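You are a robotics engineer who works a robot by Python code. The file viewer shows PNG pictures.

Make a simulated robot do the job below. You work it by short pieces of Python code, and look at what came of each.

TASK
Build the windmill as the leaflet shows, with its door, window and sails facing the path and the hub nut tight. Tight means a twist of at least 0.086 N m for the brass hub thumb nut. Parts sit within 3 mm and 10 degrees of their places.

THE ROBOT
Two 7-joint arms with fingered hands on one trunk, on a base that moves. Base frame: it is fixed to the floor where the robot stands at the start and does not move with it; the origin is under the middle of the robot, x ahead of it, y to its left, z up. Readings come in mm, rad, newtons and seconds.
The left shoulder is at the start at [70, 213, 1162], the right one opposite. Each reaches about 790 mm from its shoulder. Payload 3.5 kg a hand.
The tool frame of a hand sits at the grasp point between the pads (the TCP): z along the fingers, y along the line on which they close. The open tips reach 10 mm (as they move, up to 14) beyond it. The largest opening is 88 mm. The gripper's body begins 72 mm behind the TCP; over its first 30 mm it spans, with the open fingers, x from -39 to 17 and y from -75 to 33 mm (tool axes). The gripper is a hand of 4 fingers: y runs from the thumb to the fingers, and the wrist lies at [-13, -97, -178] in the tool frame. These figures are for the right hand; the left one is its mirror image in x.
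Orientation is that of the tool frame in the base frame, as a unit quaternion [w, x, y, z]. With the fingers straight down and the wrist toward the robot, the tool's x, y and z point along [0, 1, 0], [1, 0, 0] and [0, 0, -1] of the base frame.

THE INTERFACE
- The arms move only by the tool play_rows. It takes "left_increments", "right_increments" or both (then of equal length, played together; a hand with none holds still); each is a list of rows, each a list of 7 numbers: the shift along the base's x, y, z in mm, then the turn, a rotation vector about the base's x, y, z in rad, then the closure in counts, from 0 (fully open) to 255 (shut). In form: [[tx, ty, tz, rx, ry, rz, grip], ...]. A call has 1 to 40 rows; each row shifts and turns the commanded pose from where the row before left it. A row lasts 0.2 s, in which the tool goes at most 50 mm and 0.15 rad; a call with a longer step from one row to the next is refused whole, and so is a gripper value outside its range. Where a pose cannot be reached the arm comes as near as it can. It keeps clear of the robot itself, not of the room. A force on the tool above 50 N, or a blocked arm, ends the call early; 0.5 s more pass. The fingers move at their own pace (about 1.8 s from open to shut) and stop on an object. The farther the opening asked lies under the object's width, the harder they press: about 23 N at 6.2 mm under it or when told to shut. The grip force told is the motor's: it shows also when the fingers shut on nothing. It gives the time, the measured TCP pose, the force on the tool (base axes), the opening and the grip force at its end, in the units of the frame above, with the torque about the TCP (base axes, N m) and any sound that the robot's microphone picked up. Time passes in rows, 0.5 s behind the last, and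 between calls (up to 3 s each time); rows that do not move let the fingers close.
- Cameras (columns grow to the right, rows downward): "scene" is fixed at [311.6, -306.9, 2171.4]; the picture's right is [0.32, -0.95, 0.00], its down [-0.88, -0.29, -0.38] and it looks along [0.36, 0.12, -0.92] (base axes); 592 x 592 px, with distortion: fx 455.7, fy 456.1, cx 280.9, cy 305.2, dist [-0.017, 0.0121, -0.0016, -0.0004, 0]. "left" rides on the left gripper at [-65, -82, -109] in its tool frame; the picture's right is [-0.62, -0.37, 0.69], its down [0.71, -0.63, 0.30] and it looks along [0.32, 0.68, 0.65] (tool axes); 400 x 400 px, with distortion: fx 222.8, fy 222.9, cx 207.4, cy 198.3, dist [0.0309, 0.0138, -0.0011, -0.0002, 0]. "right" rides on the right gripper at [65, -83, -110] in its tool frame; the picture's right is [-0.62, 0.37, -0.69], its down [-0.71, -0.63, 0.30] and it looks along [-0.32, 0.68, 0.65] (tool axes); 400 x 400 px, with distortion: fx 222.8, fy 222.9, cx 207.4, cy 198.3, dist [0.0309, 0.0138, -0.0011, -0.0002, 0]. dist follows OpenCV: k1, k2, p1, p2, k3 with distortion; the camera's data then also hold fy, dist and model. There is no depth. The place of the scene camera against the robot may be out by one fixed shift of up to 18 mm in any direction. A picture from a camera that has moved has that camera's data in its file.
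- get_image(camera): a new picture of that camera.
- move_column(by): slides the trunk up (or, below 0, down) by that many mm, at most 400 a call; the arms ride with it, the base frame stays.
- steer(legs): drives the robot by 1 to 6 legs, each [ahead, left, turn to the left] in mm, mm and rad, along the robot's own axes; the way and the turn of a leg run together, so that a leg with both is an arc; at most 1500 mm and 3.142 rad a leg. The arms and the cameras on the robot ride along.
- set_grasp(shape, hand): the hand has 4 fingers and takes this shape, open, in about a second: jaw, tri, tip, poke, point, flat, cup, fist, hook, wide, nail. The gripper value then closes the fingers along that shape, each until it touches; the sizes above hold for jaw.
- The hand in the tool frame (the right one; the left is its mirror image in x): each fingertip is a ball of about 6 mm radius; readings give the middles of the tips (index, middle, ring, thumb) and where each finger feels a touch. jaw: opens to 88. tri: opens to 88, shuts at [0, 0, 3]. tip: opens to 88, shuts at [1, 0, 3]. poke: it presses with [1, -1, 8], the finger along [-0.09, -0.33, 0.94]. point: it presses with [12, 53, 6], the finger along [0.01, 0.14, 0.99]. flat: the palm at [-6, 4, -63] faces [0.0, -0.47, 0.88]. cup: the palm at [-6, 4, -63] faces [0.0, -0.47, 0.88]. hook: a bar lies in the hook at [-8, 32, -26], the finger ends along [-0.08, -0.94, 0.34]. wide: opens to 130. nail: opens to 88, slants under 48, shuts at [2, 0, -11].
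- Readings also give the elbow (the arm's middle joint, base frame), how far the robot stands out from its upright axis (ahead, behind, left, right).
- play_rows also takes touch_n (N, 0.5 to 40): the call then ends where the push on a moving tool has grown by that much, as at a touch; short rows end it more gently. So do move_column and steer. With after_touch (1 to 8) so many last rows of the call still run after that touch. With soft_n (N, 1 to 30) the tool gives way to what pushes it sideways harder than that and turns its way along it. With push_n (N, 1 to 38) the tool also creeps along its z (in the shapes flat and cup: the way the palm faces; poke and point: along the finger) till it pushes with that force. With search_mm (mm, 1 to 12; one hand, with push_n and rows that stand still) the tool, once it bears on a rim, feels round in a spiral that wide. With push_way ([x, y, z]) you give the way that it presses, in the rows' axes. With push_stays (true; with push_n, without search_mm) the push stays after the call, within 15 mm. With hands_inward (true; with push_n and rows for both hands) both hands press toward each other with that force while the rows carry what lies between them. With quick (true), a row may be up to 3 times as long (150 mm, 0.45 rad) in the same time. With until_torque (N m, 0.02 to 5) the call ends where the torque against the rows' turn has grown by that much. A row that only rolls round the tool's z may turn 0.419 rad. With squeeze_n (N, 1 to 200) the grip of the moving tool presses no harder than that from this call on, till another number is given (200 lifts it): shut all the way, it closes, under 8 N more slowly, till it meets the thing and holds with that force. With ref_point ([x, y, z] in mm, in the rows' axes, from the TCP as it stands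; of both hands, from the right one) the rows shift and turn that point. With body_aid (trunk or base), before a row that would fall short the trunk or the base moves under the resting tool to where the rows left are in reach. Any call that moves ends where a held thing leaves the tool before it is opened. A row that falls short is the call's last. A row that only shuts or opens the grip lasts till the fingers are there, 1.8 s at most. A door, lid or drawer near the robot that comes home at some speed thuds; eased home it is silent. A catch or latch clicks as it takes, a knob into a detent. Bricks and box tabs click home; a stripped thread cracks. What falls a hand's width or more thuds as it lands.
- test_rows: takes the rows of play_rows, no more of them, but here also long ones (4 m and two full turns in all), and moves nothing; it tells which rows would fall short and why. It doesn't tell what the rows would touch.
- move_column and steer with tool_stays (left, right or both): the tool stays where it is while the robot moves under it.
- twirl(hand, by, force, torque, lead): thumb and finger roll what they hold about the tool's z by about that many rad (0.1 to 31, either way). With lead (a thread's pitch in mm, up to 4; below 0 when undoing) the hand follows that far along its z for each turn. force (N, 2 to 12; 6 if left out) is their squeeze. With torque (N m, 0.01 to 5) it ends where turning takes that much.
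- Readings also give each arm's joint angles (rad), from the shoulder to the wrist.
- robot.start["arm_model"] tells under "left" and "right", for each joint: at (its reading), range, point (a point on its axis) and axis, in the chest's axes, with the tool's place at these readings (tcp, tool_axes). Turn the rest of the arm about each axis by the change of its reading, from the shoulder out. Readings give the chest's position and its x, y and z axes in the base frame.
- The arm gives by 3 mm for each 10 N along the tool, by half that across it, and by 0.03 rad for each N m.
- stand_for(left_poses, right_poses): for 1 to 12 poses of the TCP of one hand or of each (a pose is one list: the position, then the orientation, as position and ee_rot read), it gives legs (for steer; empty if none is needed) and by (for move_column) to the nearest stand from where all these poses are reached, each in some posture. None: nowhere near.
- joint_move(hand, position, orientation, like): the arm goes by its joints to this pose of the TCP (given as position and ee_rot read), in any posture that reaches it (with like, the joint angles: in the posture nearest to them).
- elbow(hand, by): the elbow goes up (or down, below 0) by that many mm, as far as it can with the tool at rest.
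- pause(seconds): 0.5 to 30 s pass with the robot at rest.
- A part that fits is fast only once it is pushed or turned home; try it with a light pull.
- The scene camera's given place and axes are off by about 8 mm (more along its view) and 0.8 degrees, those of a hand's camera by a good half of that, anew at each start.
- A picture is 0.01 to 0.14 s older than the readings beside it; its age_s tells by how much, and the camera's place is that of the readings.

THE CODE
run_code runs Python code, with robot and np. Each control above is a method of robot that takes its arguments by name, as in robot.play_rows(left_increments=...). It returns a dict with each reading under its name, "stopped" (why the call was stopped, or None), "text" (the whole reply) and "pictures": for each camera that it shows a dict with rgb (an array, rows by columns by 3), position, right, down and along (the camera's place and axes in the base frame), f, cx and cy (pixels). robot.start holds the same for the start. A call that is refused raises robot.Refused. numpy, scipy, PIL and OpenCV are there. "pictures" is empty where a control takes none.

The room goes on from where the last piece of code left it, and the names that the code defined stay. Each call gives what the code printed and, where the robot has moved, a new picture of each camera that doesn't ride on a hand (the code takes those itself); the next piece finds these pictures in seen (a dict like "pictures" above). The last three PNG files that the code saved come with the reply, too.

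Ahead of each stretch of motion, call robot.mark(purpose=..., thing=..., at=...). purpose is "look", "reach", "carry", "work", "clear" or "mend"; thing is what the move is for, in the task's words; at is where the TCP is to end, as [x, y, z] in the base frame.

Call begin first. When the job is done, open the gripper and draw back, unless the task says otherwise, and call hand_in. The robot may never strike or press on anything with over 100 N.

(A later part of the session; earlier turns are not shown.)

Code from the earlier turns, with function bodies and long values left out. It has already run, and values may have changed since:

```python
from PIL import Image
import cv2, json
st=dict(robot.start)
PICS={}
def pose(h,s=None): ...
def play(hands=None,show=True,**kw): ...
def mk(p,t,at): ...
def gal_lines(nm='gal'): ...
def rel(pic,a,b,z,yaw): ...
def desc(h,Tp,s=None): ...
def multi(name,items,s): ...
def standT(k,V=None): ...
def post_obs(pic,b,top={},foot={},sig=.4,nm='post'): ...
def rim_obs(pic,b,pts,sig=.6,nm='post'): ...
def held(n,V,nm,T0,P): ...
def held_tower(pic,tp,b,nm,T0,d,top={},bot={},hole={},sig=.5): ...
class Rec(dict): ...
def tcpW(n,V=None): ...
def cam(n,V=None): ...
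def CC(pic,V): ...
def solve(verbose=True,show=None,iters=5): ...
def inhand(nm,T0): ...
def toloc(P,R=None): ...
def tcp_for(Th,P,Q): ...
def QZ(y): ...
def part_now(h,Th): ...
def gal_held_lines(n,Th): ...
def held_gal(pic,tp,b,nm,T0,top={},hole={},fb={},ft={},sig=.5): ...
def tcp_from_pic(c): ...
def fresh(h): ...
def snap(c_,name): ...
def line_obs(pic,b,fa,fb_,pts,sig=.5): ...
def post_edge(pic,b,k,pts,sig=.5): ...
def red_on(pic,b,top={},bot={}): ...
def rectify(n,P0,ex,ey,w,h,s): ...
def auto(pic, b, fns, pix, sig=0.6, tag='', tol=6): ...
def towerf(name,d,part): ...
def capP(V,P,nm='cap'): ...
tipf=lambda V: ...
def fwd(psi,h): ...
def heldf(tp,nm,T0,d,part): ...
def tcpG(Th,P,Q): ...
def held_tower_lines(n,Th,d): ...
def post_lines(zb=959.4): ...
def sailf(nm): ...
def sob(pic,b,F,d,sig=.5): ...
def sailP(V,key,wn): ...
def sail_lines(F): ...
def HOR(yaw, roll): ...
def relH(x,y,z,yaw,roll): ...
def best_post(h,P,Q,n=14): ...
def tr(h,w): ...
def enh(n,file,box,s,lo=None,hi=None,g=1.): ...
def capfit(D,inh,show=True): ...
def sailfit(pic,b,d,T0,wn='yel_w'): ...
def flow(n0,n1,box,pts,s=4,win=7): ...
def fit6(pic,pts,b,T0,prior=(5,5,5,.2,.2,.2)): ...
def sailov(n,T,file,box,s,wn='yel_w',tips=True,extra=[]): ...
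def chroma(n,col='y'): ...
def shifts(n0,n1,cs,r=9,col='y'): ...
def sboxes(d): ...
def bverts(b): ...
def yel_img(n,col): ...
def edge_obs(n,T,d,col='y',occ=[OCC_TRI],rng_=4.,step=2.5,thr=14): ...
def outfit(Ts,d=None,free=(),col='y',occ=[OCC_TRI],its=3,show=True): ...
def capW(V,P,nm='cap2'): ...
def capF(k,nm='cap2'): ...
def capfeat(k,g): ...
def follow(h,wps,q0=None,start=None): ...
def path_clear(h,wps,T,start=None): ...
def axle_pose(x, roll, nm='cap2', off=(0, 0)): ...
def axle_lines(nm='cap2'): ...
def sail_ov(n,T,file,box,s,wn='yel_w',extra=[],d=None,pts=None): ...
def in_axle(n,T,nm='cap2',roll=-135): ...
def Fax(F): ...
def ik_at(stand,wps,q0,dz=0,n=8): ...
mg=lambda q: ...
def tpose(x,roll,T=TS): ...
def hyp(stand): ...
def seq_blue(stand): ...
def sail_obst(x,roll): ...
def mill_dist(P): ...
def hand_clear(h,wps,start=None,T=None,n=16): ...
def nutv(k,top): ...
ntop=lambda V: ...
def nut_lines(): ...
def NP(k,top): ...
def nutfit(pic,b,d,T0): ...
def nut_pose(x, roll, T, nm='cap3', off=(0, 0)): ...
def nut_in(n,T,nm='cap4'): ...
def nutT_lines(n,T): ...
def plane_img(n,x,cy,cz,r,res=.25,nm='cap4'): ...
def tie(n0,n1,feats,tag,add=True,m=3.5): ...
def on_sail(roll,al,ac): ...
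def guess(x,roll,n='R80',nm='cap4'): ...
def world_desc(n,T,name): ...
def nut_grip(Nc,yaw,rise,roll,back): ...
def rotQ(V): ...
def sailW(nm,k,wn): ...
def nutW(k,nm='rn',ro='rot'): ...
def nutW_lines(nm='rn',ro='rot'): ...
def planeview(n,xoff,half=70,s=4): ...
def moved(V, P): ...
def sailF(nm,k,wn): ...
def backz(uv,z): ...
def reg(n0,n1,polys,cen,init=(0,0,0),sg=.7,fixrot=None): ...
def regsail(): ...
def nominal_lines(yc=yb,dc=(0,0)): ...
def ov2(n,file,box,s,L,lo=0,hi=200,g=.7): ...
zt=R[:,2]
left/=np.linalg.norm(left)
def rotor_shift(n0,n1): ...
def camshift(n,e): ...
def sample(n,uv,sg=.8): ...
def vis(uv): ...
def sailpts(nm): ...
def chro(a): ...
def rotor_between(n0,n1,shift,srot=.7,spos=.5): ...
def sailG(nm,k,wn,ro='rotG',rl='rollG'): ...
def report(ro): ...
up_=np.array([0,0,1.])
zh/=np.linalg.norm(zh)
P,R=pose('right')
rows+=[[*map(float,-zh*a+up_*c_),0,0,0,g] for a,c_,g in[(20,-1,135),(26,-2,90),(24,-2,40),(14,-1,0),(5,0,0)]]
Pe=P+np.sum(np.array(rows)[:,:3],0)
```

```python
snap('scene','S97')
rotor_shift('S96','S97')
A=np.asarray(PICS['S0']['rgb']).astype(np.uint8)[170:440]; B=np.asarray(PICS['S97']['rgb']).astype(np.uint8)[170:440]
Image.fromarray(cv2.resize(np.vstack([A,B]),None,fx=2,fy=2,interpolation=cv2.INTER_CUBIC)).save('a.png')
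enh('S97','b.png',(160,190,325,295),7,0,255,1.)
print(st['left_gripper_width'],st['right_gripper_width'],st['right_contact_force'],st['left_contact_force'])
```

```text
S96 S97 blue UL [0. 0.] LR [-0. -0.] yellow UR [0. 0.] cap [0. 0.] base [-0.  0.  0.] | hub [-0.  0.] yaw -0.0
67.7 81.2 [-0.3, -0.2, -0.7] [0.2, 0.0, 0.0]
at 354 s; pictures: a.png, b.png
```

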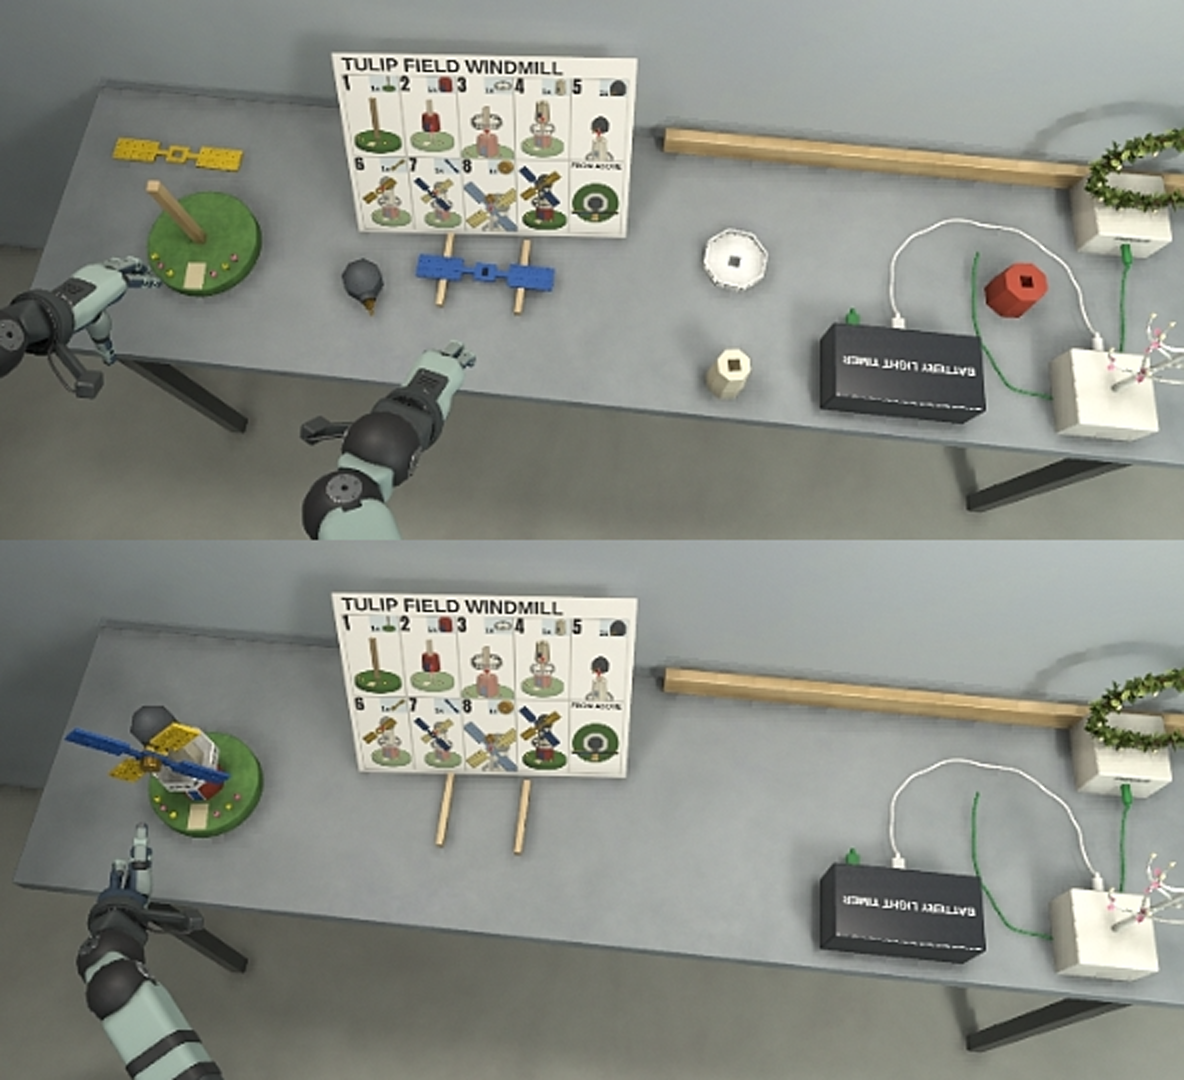

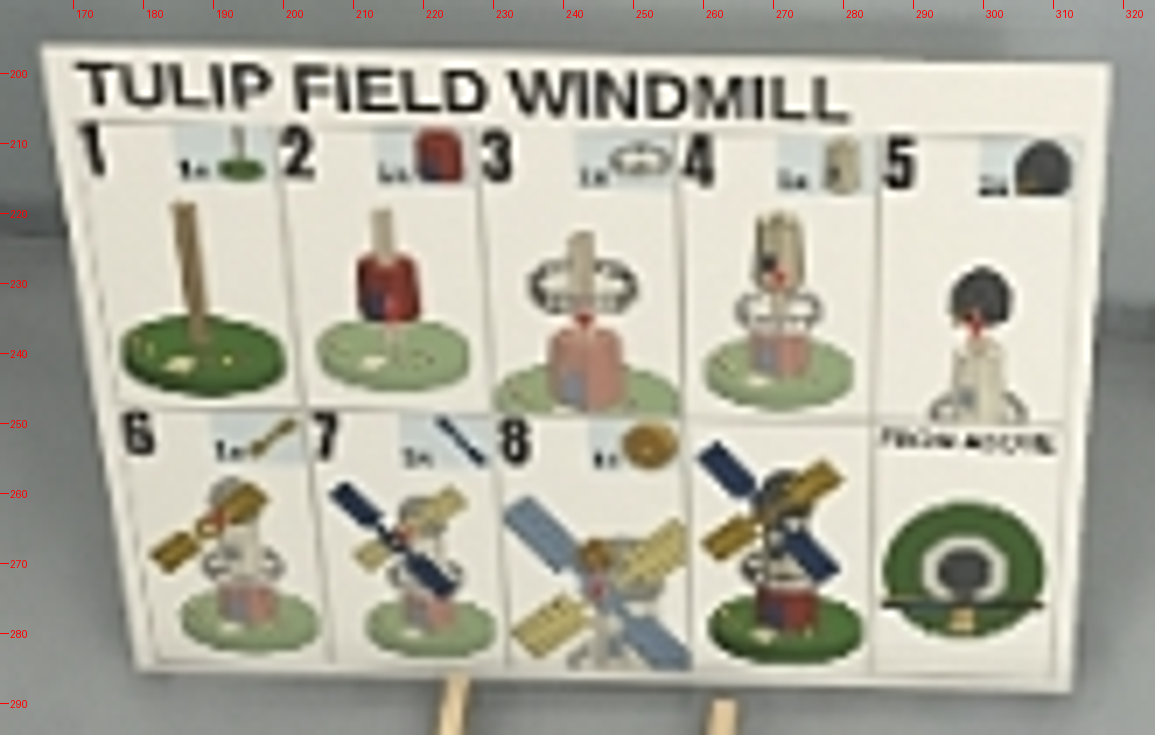

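Request:
hand_in()

```text
Handed in.
```

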